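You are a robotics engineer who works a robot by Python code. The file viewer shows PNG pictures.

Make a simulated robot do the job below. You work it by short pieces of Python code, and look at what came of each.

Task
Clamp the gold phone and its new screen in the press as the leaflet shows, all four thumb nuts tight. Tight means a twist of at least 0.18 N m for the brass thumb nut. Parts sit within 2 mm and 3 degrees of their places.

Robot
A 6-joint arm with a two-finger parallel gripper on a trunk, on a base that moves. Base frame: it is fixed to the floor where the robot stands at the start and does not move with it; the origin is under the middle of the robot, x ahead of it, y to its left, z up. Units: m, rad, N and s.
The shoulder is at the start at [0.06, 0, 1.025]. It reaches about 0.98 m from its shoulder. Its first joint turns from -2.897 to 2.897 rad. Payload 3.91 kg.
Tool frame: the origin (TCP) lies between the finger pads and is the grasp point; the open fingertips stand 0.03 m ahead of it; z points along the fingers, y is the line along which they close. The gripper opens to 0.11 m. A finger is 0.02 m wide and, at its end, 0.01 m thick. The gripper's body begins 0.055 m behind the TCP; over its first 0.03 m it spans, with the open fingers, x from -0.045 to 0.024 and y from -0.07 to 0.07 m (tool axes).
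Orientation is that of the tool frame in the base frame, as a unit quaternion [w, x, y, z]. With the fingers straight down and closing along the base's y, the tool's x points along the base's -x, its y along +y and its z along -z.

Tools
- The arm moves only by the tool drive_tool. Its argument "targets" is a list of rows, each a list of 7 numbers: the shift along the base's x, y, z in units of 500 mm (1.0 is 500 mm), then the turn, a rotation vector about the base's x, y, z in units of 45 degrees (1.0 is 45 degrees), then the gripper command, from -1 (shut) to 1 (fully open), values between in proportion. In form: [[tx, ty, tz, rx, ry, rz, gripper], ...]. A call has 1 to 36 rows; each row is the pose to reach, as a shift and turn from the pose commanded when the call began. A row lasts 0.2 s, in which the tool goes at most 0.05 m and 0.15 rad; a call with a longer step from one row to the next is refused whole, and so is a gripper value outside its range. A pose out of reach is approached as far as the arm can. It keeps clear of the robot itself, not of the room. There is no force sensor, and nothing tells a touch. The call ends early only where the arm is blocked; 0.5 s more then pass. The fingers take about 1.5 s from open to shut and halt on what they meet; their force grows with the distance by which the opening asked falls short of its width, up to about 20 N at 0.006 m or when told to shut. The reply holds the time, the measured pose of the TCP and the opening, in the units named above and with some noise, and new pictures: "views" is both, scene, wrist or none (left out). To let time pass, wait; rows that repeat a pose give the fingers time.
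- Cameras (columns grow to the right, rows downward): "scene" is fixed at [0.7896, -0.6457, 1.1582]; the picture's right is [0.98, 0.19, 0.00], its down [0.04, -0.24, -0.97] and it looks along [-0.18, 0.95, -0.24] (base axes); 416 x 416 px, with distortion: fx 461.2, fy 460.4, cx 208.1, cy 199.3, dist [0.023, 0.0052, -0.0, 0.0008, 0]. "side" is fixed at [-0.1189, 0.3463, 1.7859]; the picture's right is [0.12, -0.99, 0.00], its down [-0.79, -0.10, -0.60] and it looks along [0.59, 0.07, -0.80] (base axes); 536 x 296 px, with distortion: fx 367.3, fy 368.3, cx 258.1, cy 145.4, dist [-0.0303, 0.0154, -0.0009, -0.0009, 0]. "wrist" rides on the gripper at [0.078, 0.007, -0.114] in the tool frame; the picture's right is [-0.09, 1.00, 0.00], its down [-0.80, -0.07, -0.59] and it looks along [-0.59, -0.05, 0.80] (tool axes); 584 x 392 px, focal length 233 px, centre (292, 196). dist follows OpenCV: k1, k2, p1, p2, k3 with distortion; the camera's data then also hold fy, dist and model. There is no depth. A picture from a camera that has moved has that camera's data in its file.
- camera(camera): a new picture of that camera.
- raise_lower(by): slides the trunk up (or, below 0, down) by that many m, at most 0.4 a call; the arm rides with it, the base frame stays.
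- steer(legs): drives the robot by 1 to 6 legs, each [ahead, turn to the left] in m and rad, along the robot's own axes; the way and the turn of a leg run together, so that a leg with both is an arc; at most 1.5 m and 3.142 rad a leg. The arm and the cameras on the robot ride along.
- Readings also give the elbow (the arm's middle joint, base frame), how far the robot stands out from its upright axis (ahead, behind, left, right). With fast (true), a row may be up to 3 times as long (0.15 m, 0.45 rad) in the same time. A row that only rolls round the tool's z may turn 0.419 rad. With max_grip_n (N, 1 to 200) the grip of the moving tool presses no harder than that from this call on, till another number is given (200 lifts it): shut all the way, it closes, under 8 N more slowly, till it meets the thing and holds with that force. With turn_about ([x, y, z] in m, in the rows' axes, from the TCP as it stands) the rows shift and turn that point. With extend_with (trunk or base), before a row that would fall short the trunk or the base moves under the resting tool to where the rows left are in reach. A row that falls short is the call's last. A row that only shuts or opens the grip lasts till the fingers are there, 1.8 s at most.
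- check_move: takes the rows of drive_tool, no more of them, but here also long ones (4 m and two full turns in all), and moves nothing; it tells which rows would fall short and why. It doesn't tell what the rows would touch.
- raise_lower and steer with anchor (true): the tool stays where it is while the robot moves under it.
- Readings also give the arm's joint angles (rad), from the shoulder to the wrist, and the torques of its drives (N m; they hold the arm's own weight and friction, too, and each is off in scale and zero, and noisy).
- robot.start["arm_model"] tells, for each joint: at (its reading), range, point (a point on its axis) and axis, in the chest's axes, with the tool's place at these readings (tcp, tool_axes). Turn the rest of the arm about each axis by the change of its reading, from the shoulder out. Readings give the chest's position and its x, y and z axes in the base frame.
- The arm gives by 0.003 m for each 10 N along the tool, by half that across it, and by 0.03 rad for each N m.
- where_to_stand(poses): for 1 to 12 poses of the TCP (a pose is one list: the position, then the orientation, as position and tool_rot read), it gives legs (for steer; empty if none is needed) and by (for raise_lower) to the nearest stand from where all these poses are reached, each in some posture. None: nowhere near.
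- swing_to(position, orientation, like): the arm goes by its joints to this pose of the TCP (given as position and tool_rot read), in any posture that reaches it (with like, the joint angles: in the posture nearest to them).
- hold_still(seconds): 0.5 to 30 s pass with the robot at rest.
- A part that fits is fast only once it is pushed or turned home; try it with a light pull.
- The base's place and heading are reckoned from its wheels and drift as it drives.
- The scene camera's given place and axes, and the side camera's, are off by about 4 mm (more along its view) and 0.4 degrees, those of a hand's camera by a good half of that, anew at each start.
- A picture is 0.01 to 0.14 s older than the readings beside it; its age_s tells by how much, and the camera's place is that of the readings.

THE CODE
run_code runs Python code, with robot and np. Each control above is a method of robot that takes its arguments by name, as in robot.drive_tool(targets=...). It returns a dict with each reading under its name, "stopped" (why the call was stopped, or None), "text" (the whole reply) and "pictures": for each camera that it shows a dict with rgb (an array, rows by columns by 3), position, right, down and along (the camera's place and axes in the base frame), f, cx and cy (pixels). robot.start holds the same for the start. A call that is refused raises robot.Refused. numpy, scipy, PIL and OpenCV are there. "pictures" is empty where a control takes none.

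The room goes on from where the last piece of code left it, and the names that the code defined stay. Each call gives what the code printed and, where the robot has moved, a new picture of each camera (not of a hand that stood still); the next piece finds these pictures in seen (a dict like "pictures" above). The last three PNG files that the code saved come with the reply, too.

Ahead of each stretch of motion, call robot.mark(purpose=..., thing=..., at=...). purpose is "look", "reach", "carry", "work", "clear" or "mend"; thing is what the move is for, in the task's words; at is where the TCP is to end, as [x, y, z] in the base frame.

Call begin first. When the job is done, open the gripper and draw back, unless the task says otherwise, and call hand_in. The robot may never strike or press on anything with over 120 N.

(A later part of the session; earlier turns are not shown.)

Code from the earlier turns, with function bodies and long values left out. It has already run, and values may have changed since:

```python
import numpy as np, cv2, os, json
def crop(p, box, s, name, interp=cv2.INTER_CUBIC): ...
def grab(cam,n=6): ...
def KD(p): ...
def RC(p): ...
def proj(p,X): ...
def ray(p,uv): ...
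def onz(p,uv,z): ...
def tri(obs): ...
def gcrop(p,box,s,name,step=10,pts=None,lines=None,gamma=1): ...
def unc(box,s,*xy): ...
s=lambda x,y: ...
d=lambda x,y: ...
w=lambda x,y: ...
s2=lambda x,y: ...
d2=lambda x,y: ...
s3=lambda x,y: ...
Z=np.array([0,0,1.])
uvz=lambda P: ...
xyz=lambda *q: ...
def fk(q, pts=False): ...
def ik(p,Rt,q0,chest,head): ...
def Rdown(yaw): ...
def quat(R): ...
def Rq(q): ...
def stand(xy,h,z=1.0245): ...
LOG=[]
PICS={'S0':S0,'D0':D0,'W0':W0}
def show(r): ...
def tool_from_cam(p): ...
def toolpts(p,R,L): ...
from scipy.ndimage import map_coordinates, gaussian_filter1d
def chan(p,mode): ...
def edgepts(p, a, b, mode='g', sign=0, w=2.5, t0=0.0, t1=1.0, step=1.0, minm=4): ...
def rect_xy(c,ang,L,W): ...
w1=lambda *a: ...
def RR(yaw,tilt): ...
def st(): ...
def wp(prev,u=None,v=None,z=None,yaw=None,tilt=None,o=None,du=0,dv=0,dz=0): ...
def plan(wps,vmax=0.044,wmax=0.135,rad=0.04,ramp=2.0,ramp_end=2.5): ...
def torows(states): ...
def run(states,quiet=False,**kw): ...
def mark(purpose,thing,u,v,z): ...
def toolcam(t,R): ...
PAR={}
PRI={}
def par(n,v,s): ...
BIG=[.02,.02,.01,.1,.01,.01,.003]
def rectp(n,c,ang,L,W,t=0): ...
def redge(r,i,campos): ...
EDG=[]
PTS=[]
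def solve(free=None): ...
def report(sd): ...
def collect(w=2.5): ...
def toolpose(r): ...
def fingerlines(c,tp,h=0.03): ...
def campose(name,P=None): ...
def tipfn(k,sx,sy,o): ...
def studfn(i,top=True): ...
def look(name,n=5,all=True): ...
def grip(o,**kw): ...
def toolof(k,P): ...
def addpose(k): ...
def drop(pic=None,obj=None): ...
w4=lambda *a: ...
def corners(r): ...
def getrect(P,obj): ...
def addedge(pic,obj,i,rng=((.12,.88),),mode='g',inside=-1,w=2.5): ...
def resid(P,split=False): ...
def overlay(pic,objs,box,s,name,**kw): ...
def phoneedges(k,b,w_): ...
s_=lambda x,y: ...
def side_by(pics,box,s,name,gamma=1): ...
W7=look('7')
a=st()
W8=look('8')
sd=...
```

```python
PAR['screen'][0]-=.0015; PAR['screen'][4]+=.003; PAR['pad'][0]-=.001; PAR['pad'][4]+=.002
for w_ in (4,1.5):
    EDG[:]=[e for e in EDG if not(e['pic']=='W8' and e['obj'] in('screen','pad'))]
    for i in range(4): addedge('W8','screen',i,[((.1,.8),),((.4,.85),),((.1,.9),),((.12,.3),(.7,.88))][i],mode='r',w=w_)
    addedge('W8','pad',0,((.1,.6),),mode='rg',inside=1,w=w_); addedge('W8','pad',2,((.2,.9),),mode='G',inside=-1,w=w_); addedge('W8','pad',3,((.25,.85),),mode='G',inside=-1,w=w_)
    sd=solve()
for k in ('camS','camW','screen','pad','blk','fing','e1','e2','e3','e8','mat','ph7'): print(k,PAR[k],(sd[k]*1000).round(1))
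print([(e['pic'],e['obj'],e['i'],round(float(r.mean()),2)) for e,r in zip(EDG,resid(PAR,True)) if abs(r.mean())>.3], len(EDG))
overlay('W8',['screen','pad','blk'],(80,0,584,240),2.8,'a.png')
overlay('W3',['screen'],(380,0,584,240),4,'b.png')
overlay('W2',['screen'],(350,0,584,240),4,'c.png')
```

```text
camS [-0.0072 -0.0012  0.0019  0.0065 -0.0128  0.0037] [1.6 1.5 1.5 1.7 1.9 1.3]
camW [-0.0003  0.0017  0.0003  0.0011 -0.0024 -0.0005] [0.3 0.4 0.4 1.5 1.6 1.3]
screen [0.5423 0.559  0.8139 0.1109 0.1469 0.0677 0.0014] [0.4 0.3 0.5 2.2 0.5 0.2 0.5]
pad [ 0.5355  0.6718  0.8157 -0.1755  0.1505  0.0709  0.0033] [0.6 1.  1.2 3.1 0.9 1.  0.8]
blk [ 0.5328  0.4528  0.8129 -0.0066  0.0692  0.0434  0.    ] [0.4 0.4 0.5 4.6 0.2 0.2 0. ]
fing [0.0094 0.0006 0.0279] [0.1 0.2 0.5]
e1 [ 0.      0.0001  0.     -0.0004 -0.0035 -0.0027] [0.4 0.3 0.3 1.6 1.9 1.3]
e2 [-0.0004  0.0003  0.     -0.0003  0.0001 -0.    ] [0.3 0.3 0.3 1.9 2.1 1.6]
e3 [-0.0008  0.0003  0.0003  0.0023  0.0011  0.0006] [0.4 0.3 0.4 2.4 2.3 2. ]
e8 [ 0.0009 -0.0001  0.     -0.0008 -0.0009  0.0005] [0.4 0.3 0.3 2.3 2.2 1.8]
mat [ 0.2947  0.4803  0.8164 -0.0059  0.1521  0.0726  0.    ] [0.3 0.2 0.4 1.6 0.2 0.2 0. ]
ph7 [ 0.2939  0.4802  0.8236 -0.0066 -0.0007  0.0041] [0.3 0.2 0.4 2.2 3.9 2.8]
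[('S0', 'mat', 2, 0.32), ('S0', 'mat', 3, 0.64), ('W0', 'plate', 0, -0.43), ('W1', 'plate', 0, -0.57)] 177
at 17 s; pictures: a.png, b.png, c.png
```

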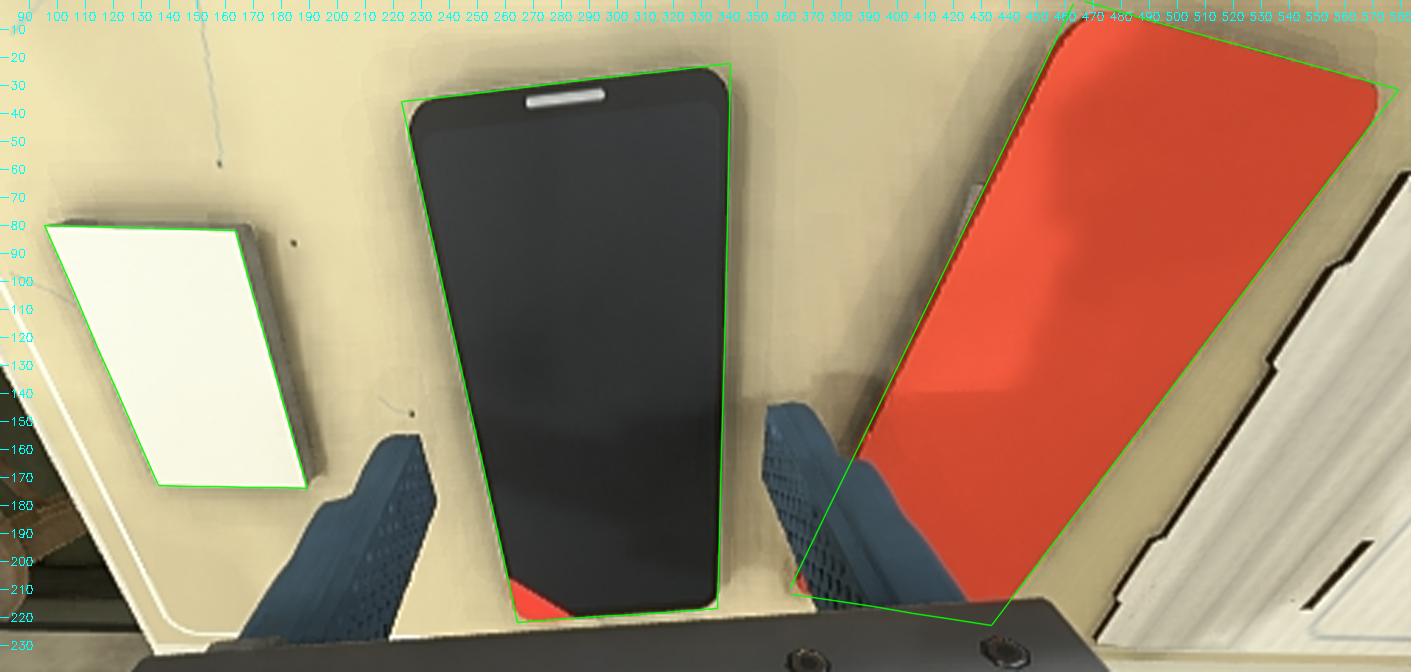

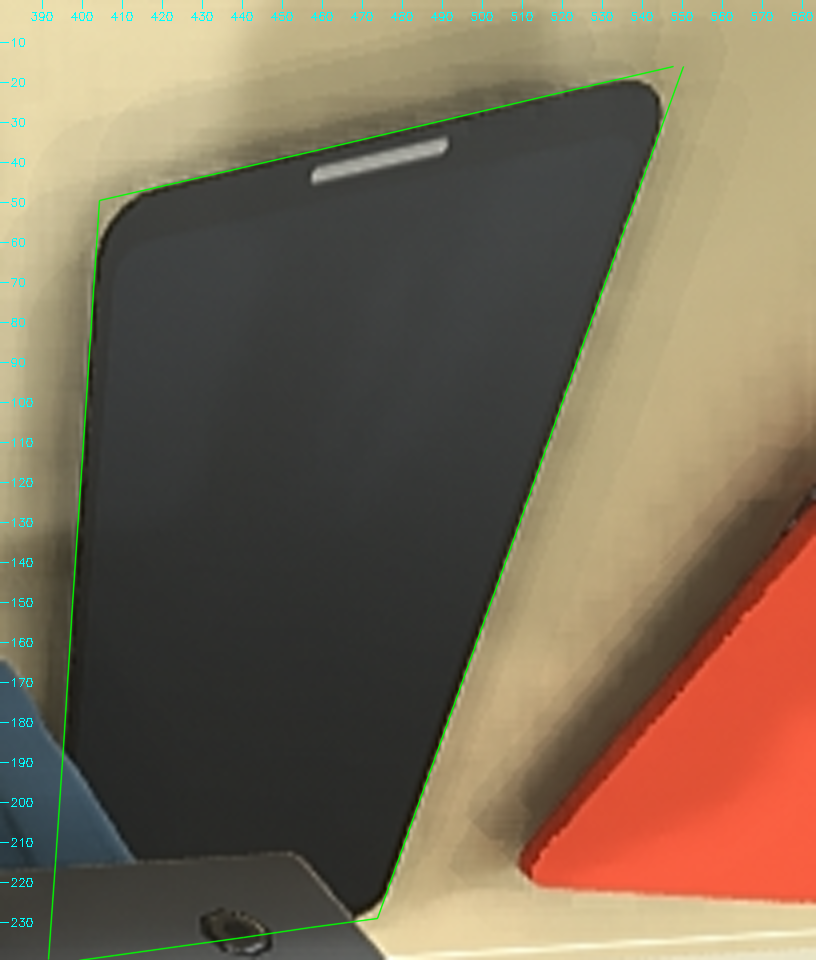

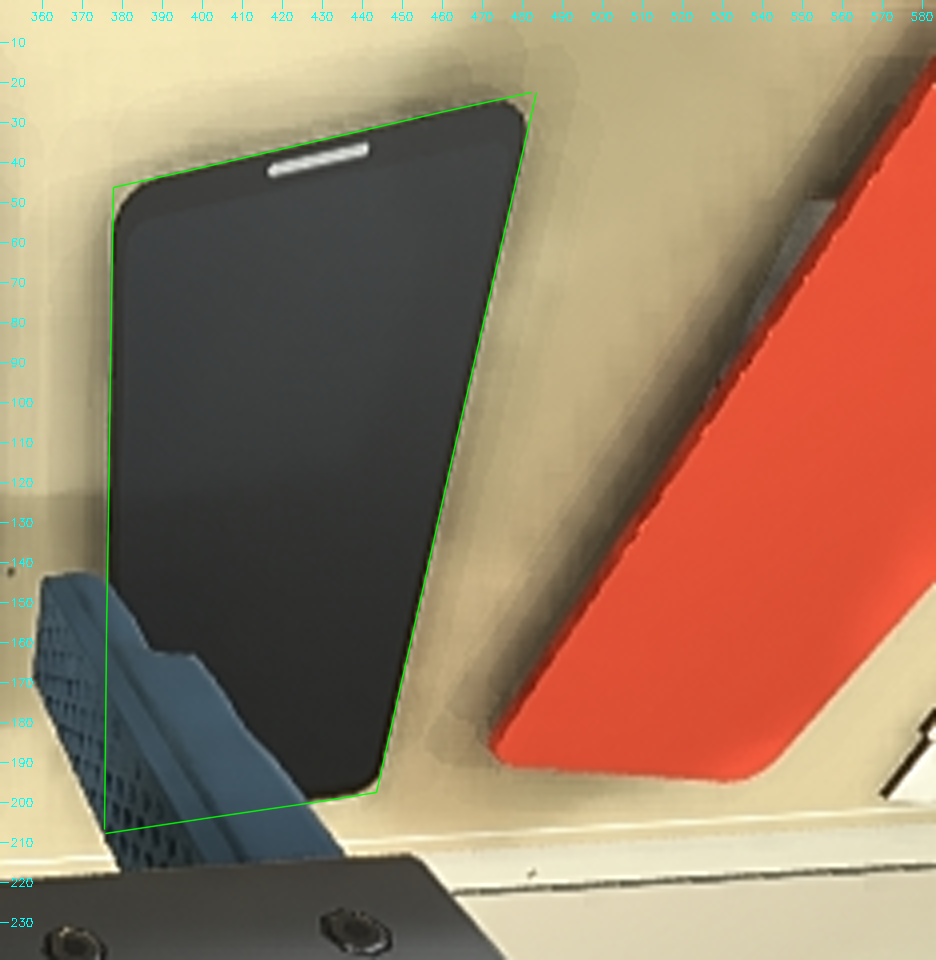

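```python
mark('reach','new screen',.5420,.5595,.839)
run(plan([dict(u=.5420,v=.5595,z=.839,yaw=6.4,o=.078)],vmax=.015))
grip(.05,max_grip_n=12)
W9=look('9')
gcrop(W9,(170,0,420,240),4.5,'a.png')
gcrop(PICS['S9'],(225,250,345,330),10,'b.png',gamma=.7)
```

```text
t 18.2 pos [0.7762, 0.0737, 0.8395] uvz [0.5433 0.5592 0.8395] open 0.0785 stopped None
  yaw(table) 6.43 z-axis(uv) [0. 0.] q [0.222, 0.787, 0.0, 1.573, 0.0, 0.782, 0.672] tau [0.45, -34.27, 0.17, -8.64, 0.06, -0.08, 0.01]
  cmd [0.542  0.5595 0.839 ] 6.4
t 19.3 pos [0.7766, 0.0738, 0.8393] uvz [0.5436 0.5595 0.8393] open 0.0679 stopped None
  yaw(table) 6.43 z-axis(uv) [ 0.0008 -0.0018] q [0.22, 0.789, 0.0, 1.569, -0.002, 0.784, 0.672] tau [0.42, -33.96, 0.2, -9.45, 0.06, -0.04, 0.04]
  cmd [0.542  0.5595 0.839 ] 6.4
cam-tool - reported mm [0.2 0.  0.8] rot mrad [2.1 1.8 1. ] reported - cmd mm [1.6 0.  0.3]
at 19 s; pictures: scene, wrist, side, a.png, b.png
```

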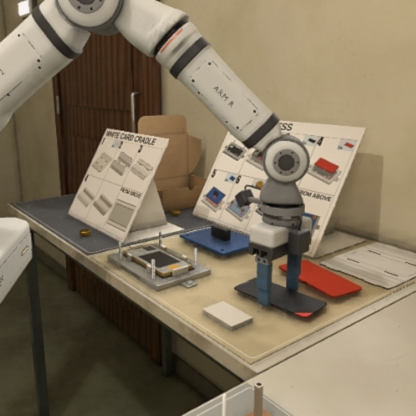

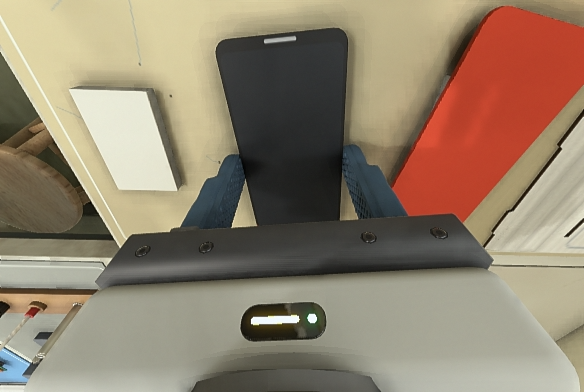

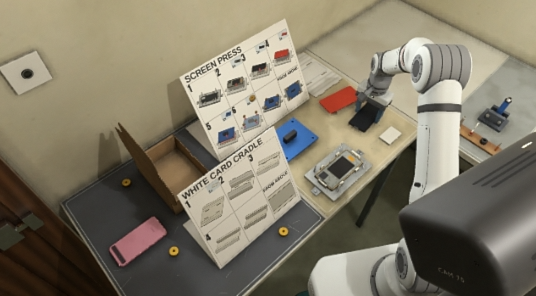

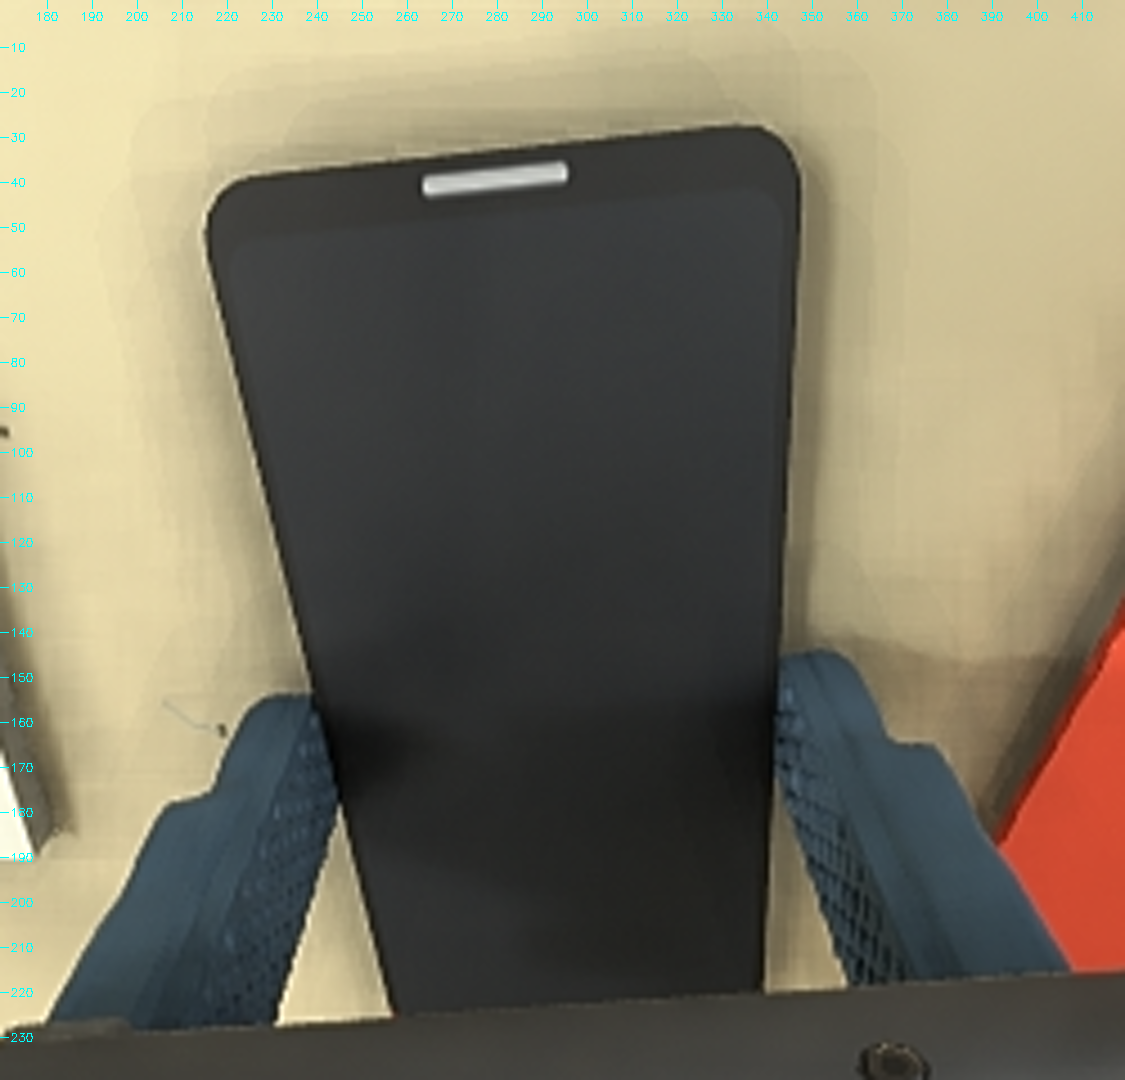

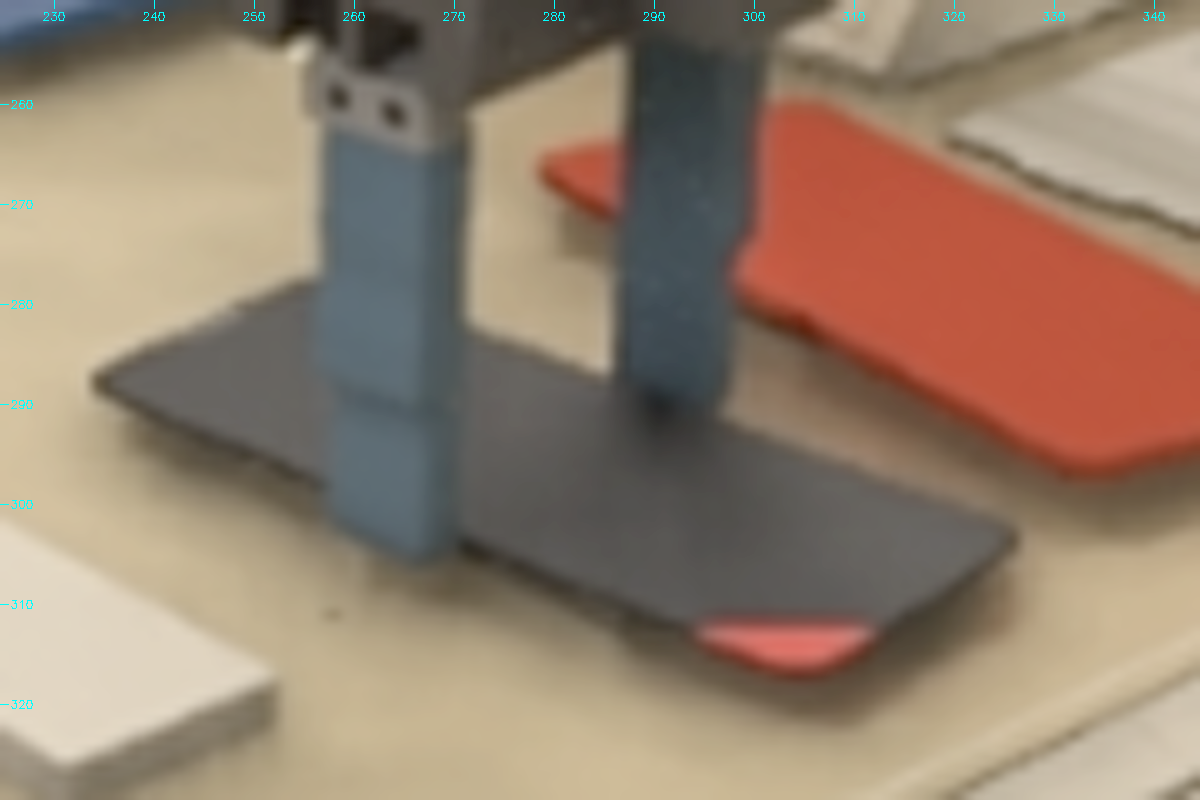

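```python
mark('carry','new screen',.2948,.4803,.8575)
run(plan([dict(z=.895,du=-.004),dict(u=.2948,v=.4803,z=.897,yaw=-.33),dict(z=.8575)],rad=.025,vmax=.04,ramp_end=3))
W10=look('10')
gcrop(W10,(150,0,430,240),4.5,'a.png')
gcrop(PICS['S10'],(100,215,220,300),9,'b.png')
```

```text
t 21.9 pos [0.5341, 0.1725, 0.8581] uvz [0.2949 0.4775 0.8581] open 0.0679 stopped None
  yaw(table) -0.46 z-axis(uv) [0.0005 0.0044] q [-0.089, 0.394, 0.0, 2.299, 0.003, 0.447, 1.096] tau [0.34, -22.0, 0.15, -5.92, 0.07, -0.07, 0.01]
  cmd [0.2948 0.4803 0.8575] -0.33
cam-tool - reported mm [0.3 0.5 0.1] rot mrad [-0.7  1.4  4.2] reported - cmd mm [ 0.1 -2.8  0.6]
at 22 s; pictures: scene, wrist, side, a.png, b.png
```

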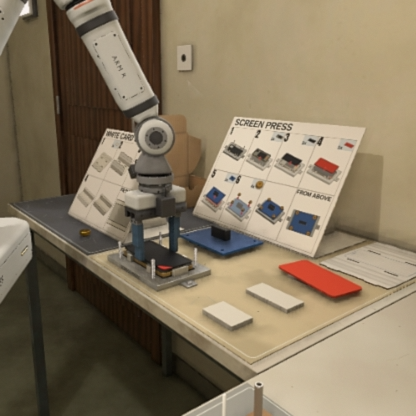

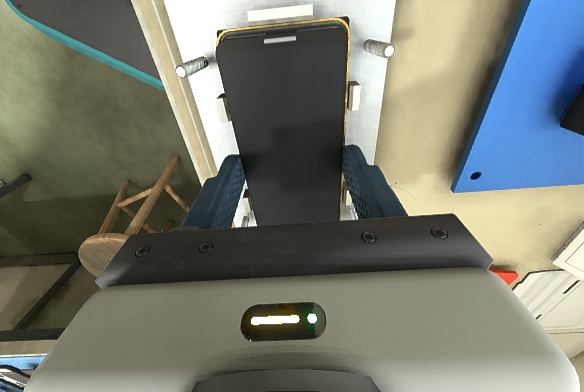

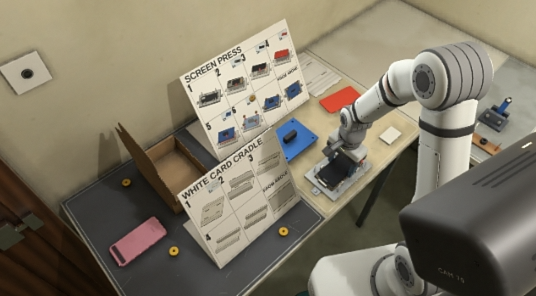

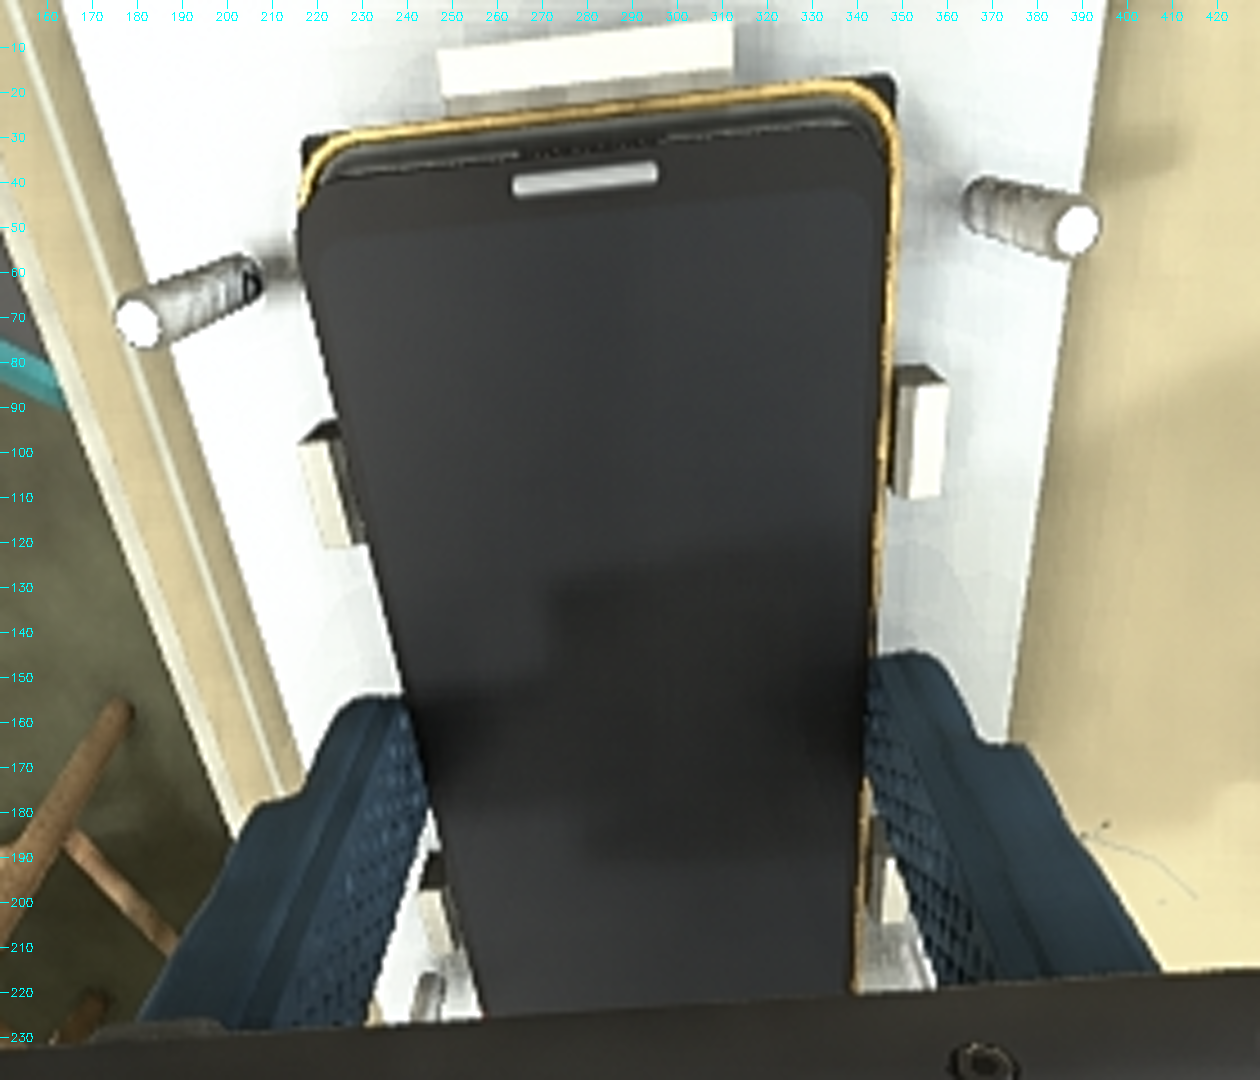

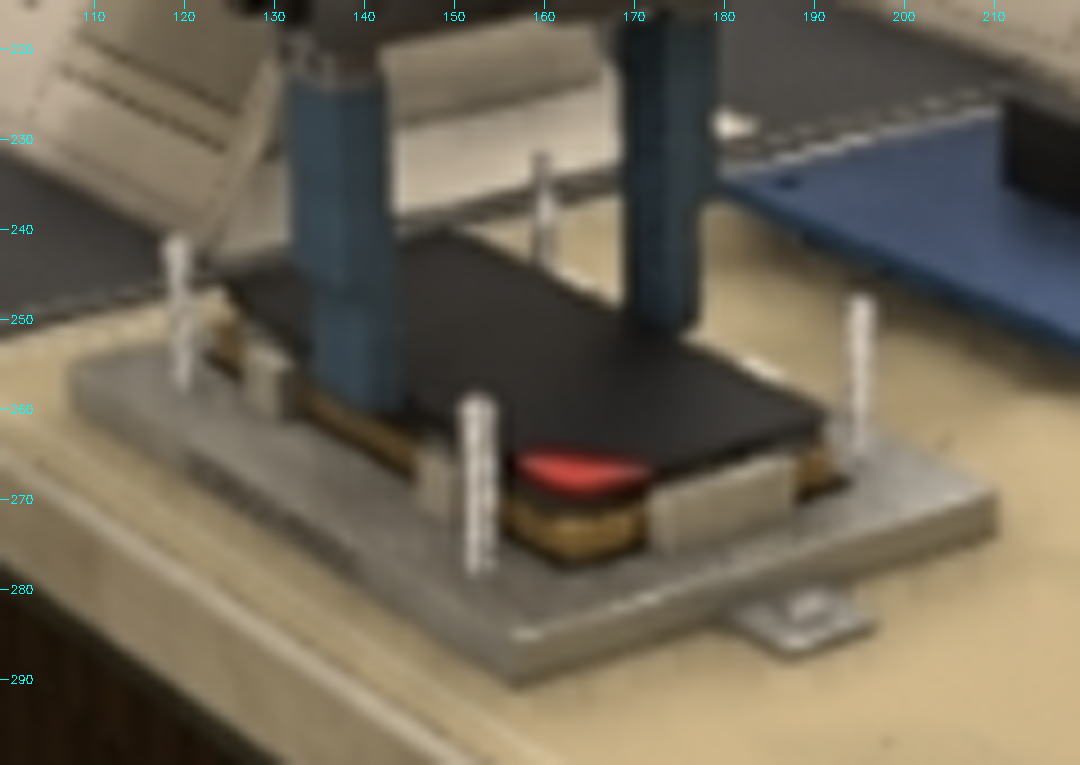

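```python
def addpose(k,s_=.0008): par('e'+k,[0]*6,[s_]*3+[.0025]*3)
addpose('9'); addpose('10',.0012)
v=PAR['screen'].copy(); par('sc9',v,[.003,.003,.0004,.03,.0001,.0001,1e-6])
PTS.append(('W10',studfn(0),w4(139,323)[0],.3)); PTS.append(('W10',studfn(3),w4(1076,229)[0],.3))
def pressedges(k,w_,plate=True):
    addedge('W'+k,'base',2,((.45,.9),),mode='b',inside=1,w=w_); addedge('W'+k,'base',0,((.28,.48),),mode='b',inside=1,w=w_)
    if plate: addedge('W'+k,'plate',0,((.3,.97),),mode='rb',w=w_); addedge('W'+k,'plate',1,((.03,.6),),mode='rb',w=w_)
for w_ in (4,1.5):
    drop('W9'); drop('W10')
    for i in range(4): addedge('W9','blk',i,mode='b',inside=1,w=w_)
    addedge('W9','pad',0,((.1,.6),),mode='rg',inside=1,w=w_); addedge('W9','pad',2,((.3,.7),),mode='G',inside=-1,w=w_)
    addedge('W9','sc9',0,((.08,.38),(.65,.82)),mode='r',w=w_); addedge('W9','sc9',2,((.18,.35),(.62,.92)),mode='r',w=w_); addedge('W9','sc9',3,((.12,.3),(.7,.88)),mode='r',w=w_)
    pressedges('10',w_)
    sd=solve(['e9','e10','sc9'])
report(sd)
def carry(rect,k0,k1):
    p0_,R0_=toolof(k0,PAR); p1_,R1_=toolof(k1,PAR); Q=R1_@R0_.T
    c=Q@(rect[:3]-p0_)+p1_; e=Q@[np.cos(rect[3]),np.sin(rect[3]),0]; n=Q@Z
    return np.r_[c,np.arctan2(e[1],e[0]),rect[4:7],-n[1],n[0]]
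PAR['tmp']=carry(PAR['sc9'],'9','10'); print('screen now',PAR['tmp']); print('phone',PAR['ph7'],'mat',PAR['mat'])
overlay('W10',['tmp','ph7:phone','ph7:inner'],(190,0,400,230),5,'a.png',gamma=.7)
print(toolof('10',PAR)[0],st()[:3])
```

```text
e9 [-0.0012 -0.0006  0.0003 -0.0011 -0.0006 -0.0009] +- [0.2 0.1 0.1 1.  1.8 1.7]
e10 [ 0.0017  0.0032 -0.0003 -0.0339 -0.0181 -0.0118] +- [0.2 0.2 0.2 2.1 3.  1.2]
sc9 [0.5427 0.5587 0.8144 0.1089 0.1469 0.0678 0.0014] +- [0.2 0.1 0.3 2.4 0.1 0.1 0. ]
screen now [ 0.2973  0.4798  0.8326 -0.0219  0.1469  0.0678  0.0014 -0.0265 -0.0174]
phone [ 0.2939  0.4802  0.8236 -0.0066 -0.0007  0.0041] mat [ 0.2947  0.4803  0.8164 -0.0059  0.1521  0.0726  0.    ]
[0.2966 0.4808 0.8578] [0.2948 0.4803 0.8575]
at 22 s; pictures: a.png
```

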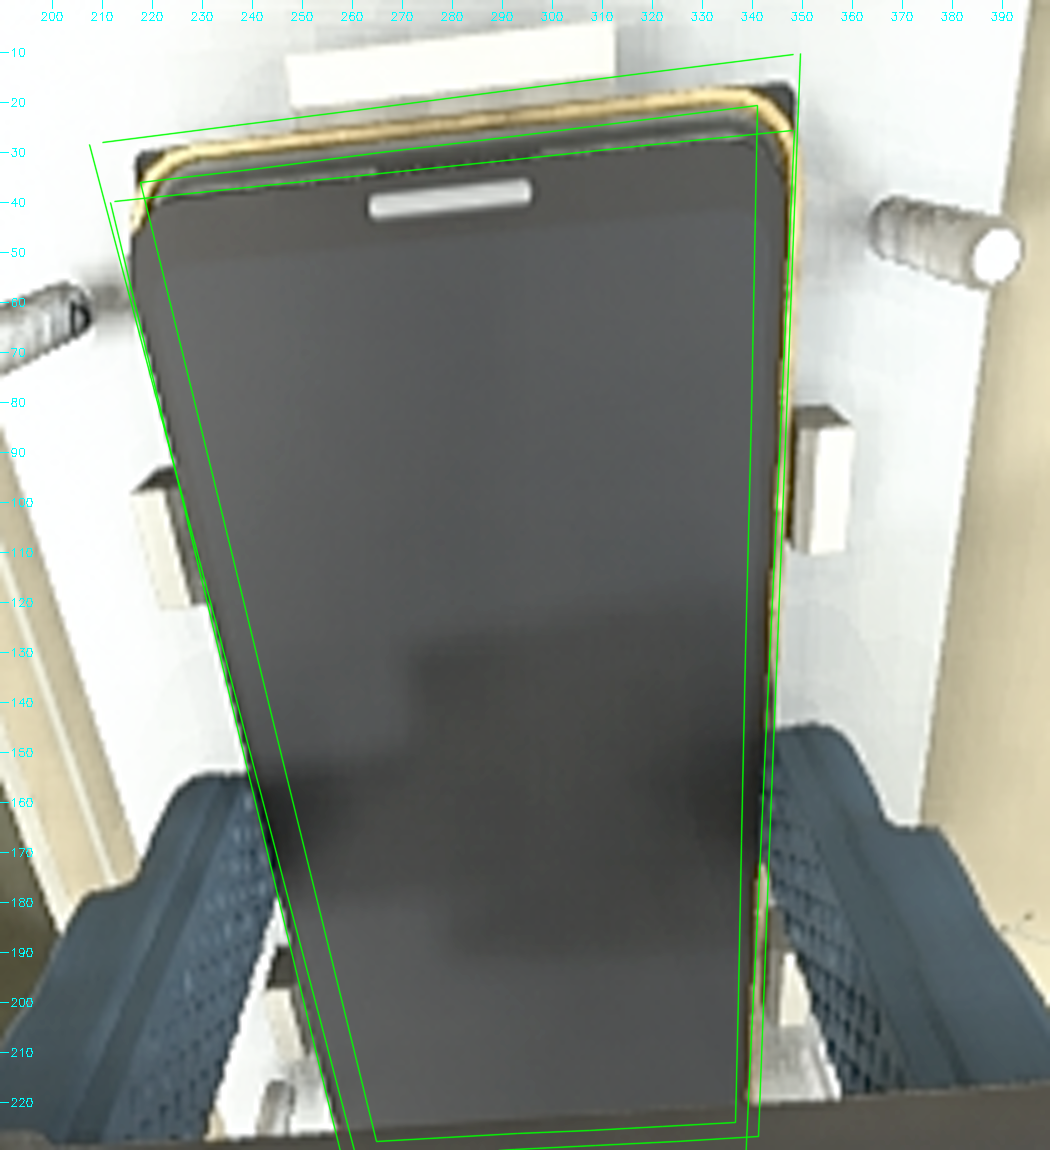

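```python
drop('W10'); PAR['e10'][:]=0; solve(['e10']); print(PAR['e10'])
for w_ in (3,1.5):
    drop('W10'); pressedges('10',w_); sd=solve(['e10']); print(PAR['e10'])
print([(e['pic'],e['obj'],e['i'],round(float(r.mean()),2)) for e,r in zip(EDG,resid(PAR,True)) if e['pic']=='W10'],resid(PAR,True)[-2:])
PAR['tmp']=carry(PAR['sc9'],'9','10'); print('screen now',PAR['tmp']); print('phone',PAR['ph7'],'mat',PAR['mat'])
overlay('W10',['tmp','ph7:phone','ph7:inner','base','plate'],(150,0,500,230),4,'a.png',gamma=.7)
print(toolof('10',PAR)[0],st()[:3])
```

```text
[ 0.0009  0.0016  0.0005 -0.0001  0.0001  0.0025]
[0.0009 0.0017 0.0002 0.0013 0.0015 0.0035]
[0.0009 0.0017 0.0002 0.0013 0.0015 0.0036]
[('W10', 'base', 2, -0.02), ('W10', 'base', 0, 0.08), ('W10', 'plate', 0, 0.01), ('W10', 'plate', 1, 0.03)] [array([-0.2771,  0.1169]), array([-0.0444,  0.0263])]
screen now [ 0.2961  0.4792  0.8331 -0.0068  0.1469  0.0678  0.0014  0.0088  0.0021]
phone [ 0.2939  0.4802  0.8236 -0.0066 -0.0007  0.0041] mat [ 0.2947  0.4803  0.8164 -0.0059  0.1521  0.0726  0.    ]
[0.2959 0.4792 0.8583] [0.2948 0.4803 0.8575]
at 22 s; pictures: a.png
```

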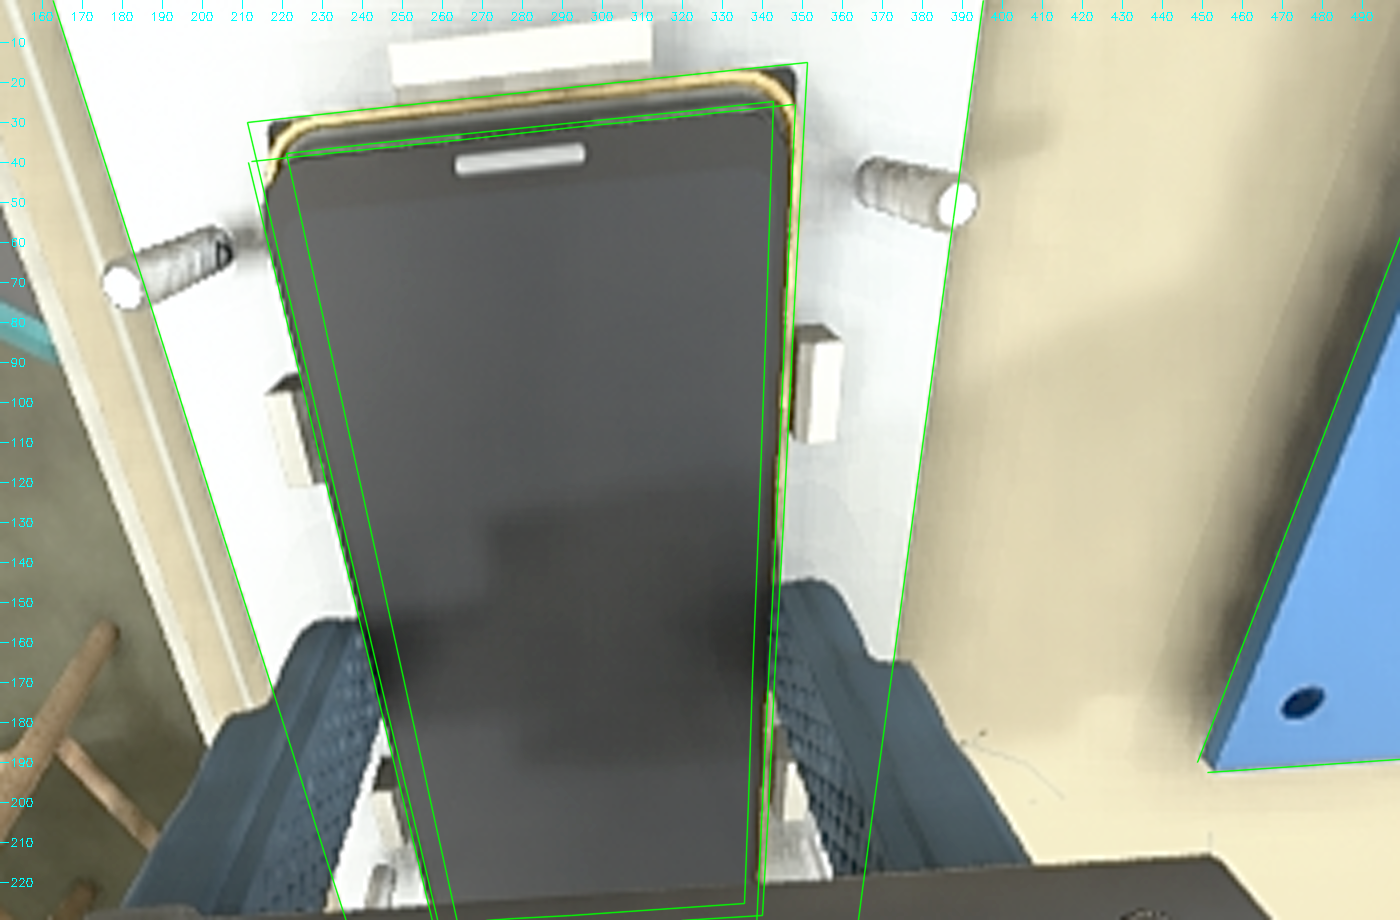

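```python
mark('carry','new screen',.2933,.4812,.8512)
a=wp(st(),u=.2933,v=.4812)
run([wp(a,z=.856),wp(a,z=.8535),wp(a,z=.8518),wp(a,z=.8512)])
W11=look('11')
def findblob(p,px,r=7,thr=245):
    x,y=int(round(px[0])),int(round(px[1])); sub=p['rgb'][max(y-r,0):y+r+1,x-r:x+r+1].min(2)
    return sub
addpose('11',.0012)
gcrop(W11,(150,0,430,240),4.5,'a.png')
gcrop(PICS['S11'],(100,215,220,300),9,'b.png')
```

```text
t 23.1 pos [0.5354, 0.1754, 0.8536] uvz [0.294  0.4806 0.8536] open 0.0679 stopped None
  yaw(table) -0.35 z-axis(uv) [0. 0.] q [-0.096, 0.407, 0.0, 2.295, 0.002, 0.44, 1.107] tau [0.12, -18.43, 0.24, -4.56, 0.0, -0.29, 0.05]
  cmd [0.2933 0.4812 0.8512] -0.33
cam-tool - reported mm [-0.1 -1.6  1.4] rot mrad [ 2.8 -0.   1. ] reported - cmd mm [ 0.7 -0.6  2.4]
at 23 s; pictures: scene, wrist, side, a.png, b.png
```

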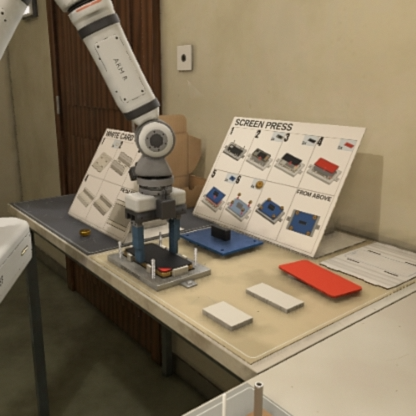

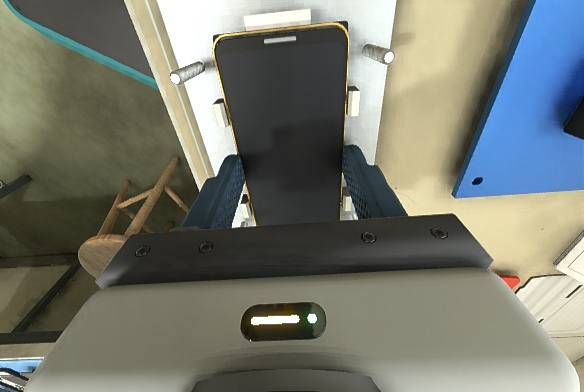

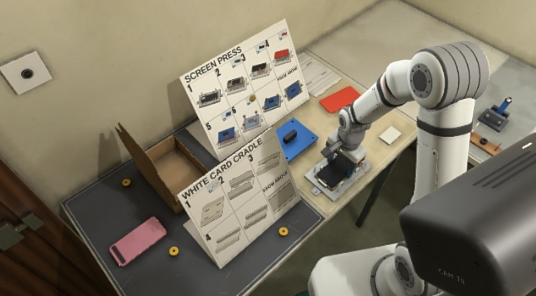

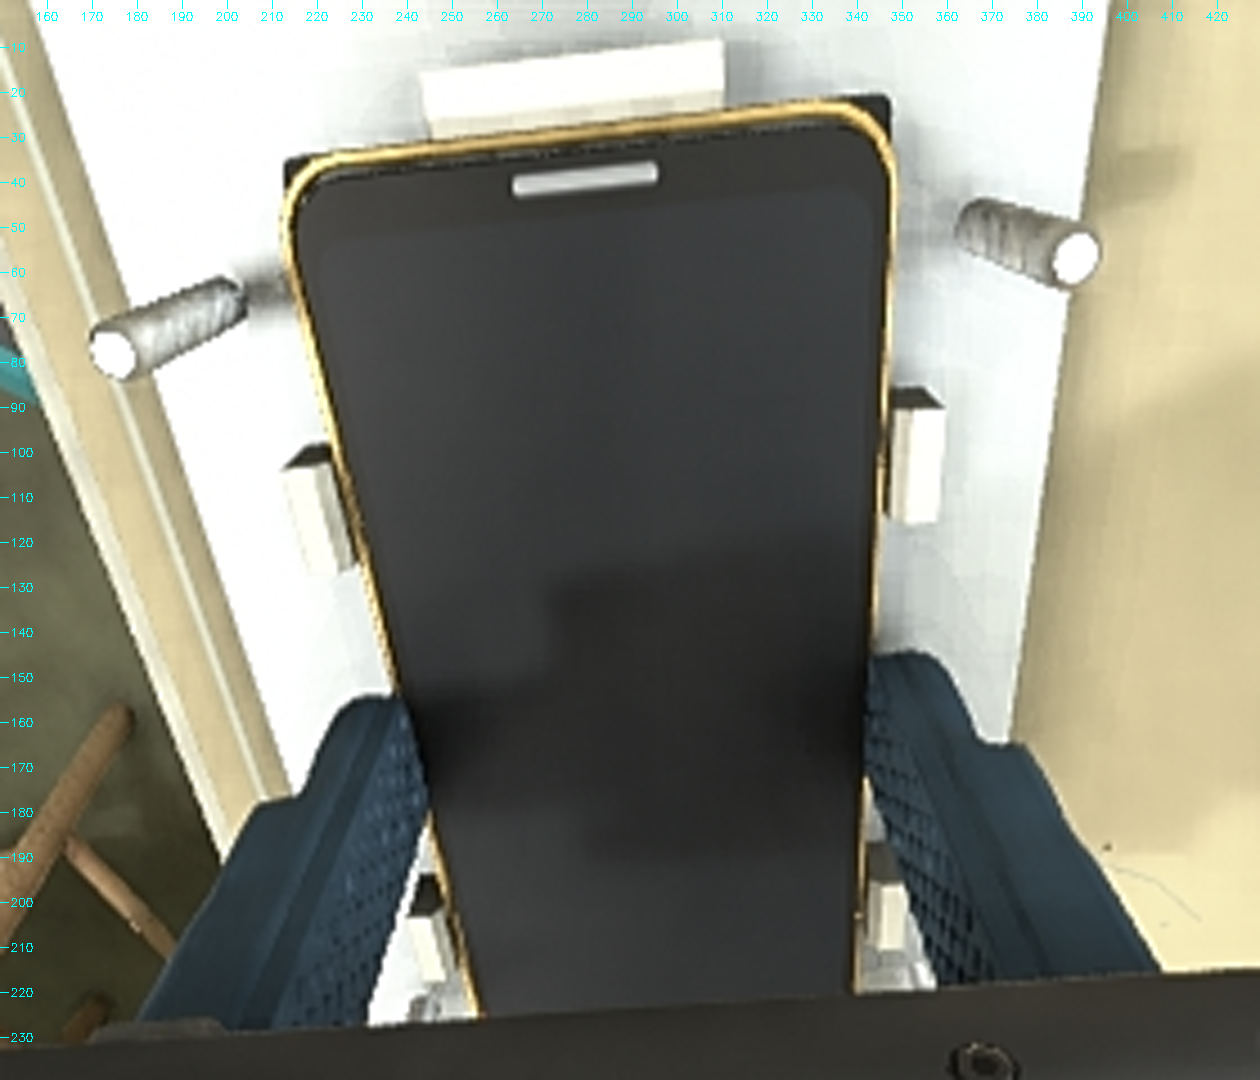

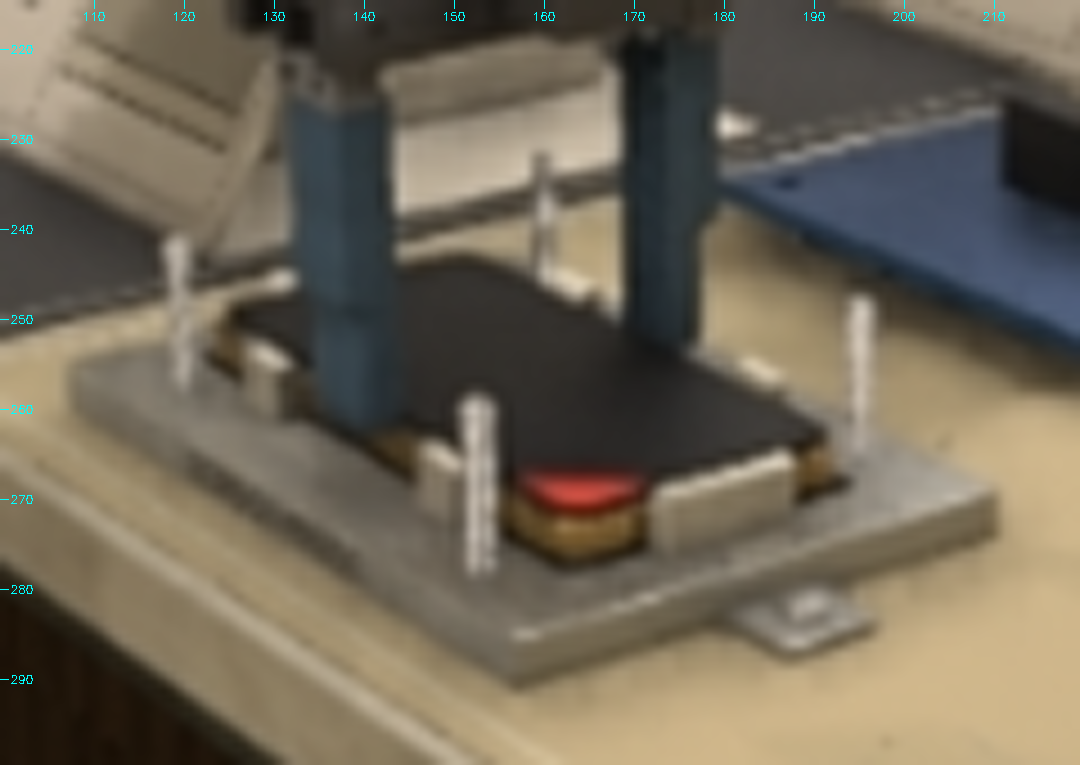

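```python
PTS.append(('W11',studfn(0),w4(113,355)[0],.3)); PTS.append(('W11',studfn(3),w4(1075,257)[0],.3))
solve(['e11'])
for w_ in (3,1.5):
    drop('W11'); pressedges('11',w_); sd=solve(['e11'])
print(PAR['e11'],toolof('11',PAR)[0])
PAR['tmp']=carry(PAR['sc9'],'9','11'); print('screen now',PAR['tmp']); print('phone',PAR['ph7'])
# rim profile across the phone in W7 (seated) and W11
def profile(k,A,B,z,n=61):
    c=campose(k); P=np.c_[np.linspace(A,B,n),np.ones(n)*z]; px=proj(c,P)
    return P,np.array([map_coordinates(c['rgb'][...,j].astype(float),[px[:,1],px[:,0]],order=1) for j in range(3)]).T
import matplotlib; matplotlib.use('Agg'); import matplotlib.pyplot as plt
fig,ax=plt.subplots(2,3,figsize=(16,8))
for row,k in enumerate(('W7','W11')):
    for col,(A,B,ix) in enumerate([((.24,.441),(.24,.453),1),((.24,.508),(.24,.520),1),((.215,.46),(.227,.46),0)]):
        P,cc=profile(k,A,B,.825)
        for j,cl in enumerate('rgb'): ax[row,col].plot(P[:,ix]*1000,cc[:,j],cl)
        ax[row,col].grid(); ax[row,col].set_title(k)
plt.tight_layout(); plt.savefig('a.png',dpi=80)
print(corners(PAR['tmp']))
```

```text
[-0.0001  0.0001 -0.0001  0.0039  0.0008  0.0003] [0.294  0.4807 0.8535]
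screen now [ 0.2942  0.4806  0.8283 -0.0082  0.1469  0.0678  0.0014  0.007   0.0018]
phone [ 0.2939  0.4802  0.8236 -0.0066 -0.0007  0.0041]
Traceback (most recent call last):
  File "code36", line 12, in <module>
    import matplotlib; matplotlib.use('Agg'); import matplotlib.pyplot as plt
    ^^^^^^^^^^^^^^^^^
ModuleNotFoundError: No module named 'matplotlib'
at 23 s; pictures: none, as the robot has not moved
```

```python
for k in ('W7','W11'):
    for (A,B,ix) in [((.24,.4425),(.24,.4505),1),((.24,.5105),(.24,.5185),1),((.217,.46),(.225,.46),0)]:
        P,cc=profile(k,A,B,.8252,33)
        print(k,'from',round(P[0,ix]*1000,2),'step .25  R',cc[:,0].astype(int).tolist()); print('      R-B',(cc[:,0]-cc[:,2]).astype(int).tolist())
print(corners(PAR['tmp']))
side_by([W7,W11],(200,15,360,70),9,'a.png',gamma=.8)
```

```text
W7 from 442.5 step .25  R [251, 251, 251, 251, 251, 251, 251, 251, 249, 250, 252, 254, 254, 243, 198, 153, 151, 153, 179, 208, 181, 125, 92, 83, 88, 126, 164, 186, 205, 202, 197, 196, 196]
      R-B [-1, -1, 0, 0, 0, 1, 4, 11, 20, 31, 44, 55, 64, 72, 72, 70, 57, 43, 31, 21, 15, 12, 10, 10, 11, 11, 10, 10, 10, 9, 9, 9, 9]
W7 from 510.5 step .25  R [192, 190, 189, 190, 190, 191, 191, 144, 84, 67, 68, 105, 161, 189, 198, 182, 143, 147, 200, 235, 246, 252, 251, 243, 221, 204, 204, 203, 203, 202, 205, 208, 209]
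      R-B [8, 7, 7, 7, 7, 7, 7, 6, 7, 7, 7, 8, 9, 14, 20, 33, 50, 67, 85, 96, 97, 93, 79, 63, 42, 22, 9, 0, -3, -5, -6, -6, -6]
W7 from 217.0 step .25  R [210, 212, 210, 207, 212, 203, 191, 234, 253, 251, 185, 144, 167, 169, 160, 130, 109, 96, 97, 105, 128, 149, 170, 180, 187, 189, 190, 190, 193, 194, 194, 193, 193]
      R-B [1, 1, 3, 8, 22, 42, 64, 73, 80, 86, 72, 55, 35, 22, 13, 11, 10, 10, 10, 10, 11, 10, 10, 9, 10, 10, 10, 10, 10, 9, 10, 9, 9]
W11 from 442.5 step .25  R [251, 251, 251, 251, 251, 252, 253, 254, 252, 250, 251, 254, 223, 168, 118, 89, 63, 69, 75, 75, 74, 73, 74, 74, 75, 75, 75, 75, 75, 75, 74, 74, 73]
      R-B [-1, -1, -1, 0, 1, 4, 9, 16, 29, 42, 47, 51, 54, 56, 53, 41, 28, 20, 12, 8, 5, 4, 3, 2, 2, 1, 0, 0, 0, 0, 0, 0, 0]
W11 from 510.5 step .25  R [61, 61, 61, 61, 61, 61, 61, 61, 61, 62, 63, 64, 60, 57, 57, 58, 58, 57, 56, 56, 105, 197, 246, 223, 205, 203, 201, 201, 200, 200, 200, 202, 205]
      R-B [-3, -3, -3, -3, -3, -3, -3, -3, -3, -2, -1, 0, 0, 0, 1, 2, 7, 13, 22, 32, 38, 41, 40, 32, 23, 12, 1, -2, -5, -6, -6, -6, -6]
W11 from 217.0 step .25  R [213, 210, 213, 218, 224, 176, 153, 224, 251, 247, 169, 101, 72, 58, 52, 47, 47, 64, 70, 69, 68, 67, 67, 67, 67, 67, 66, 67, 66, 66, 66, 66, 66]
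      R-B [1, 1, 2, 7, 17, 36, 57, 78, 89, 93, 76, 56, 36, 21, 10, 7, 5, 5, 4, 4, 4, 4, 4, 4, 4, 4, 4, 4, 4, 4, 4, 4, 4]
[[0.2205 0.4473 0.8282]
 [0.3673 0.4461 0.8279]
 [0.3679 0.5138 0.8284]
 [0.221  0.5151 0.8286]]
at 23 s; pictures: a.png
```

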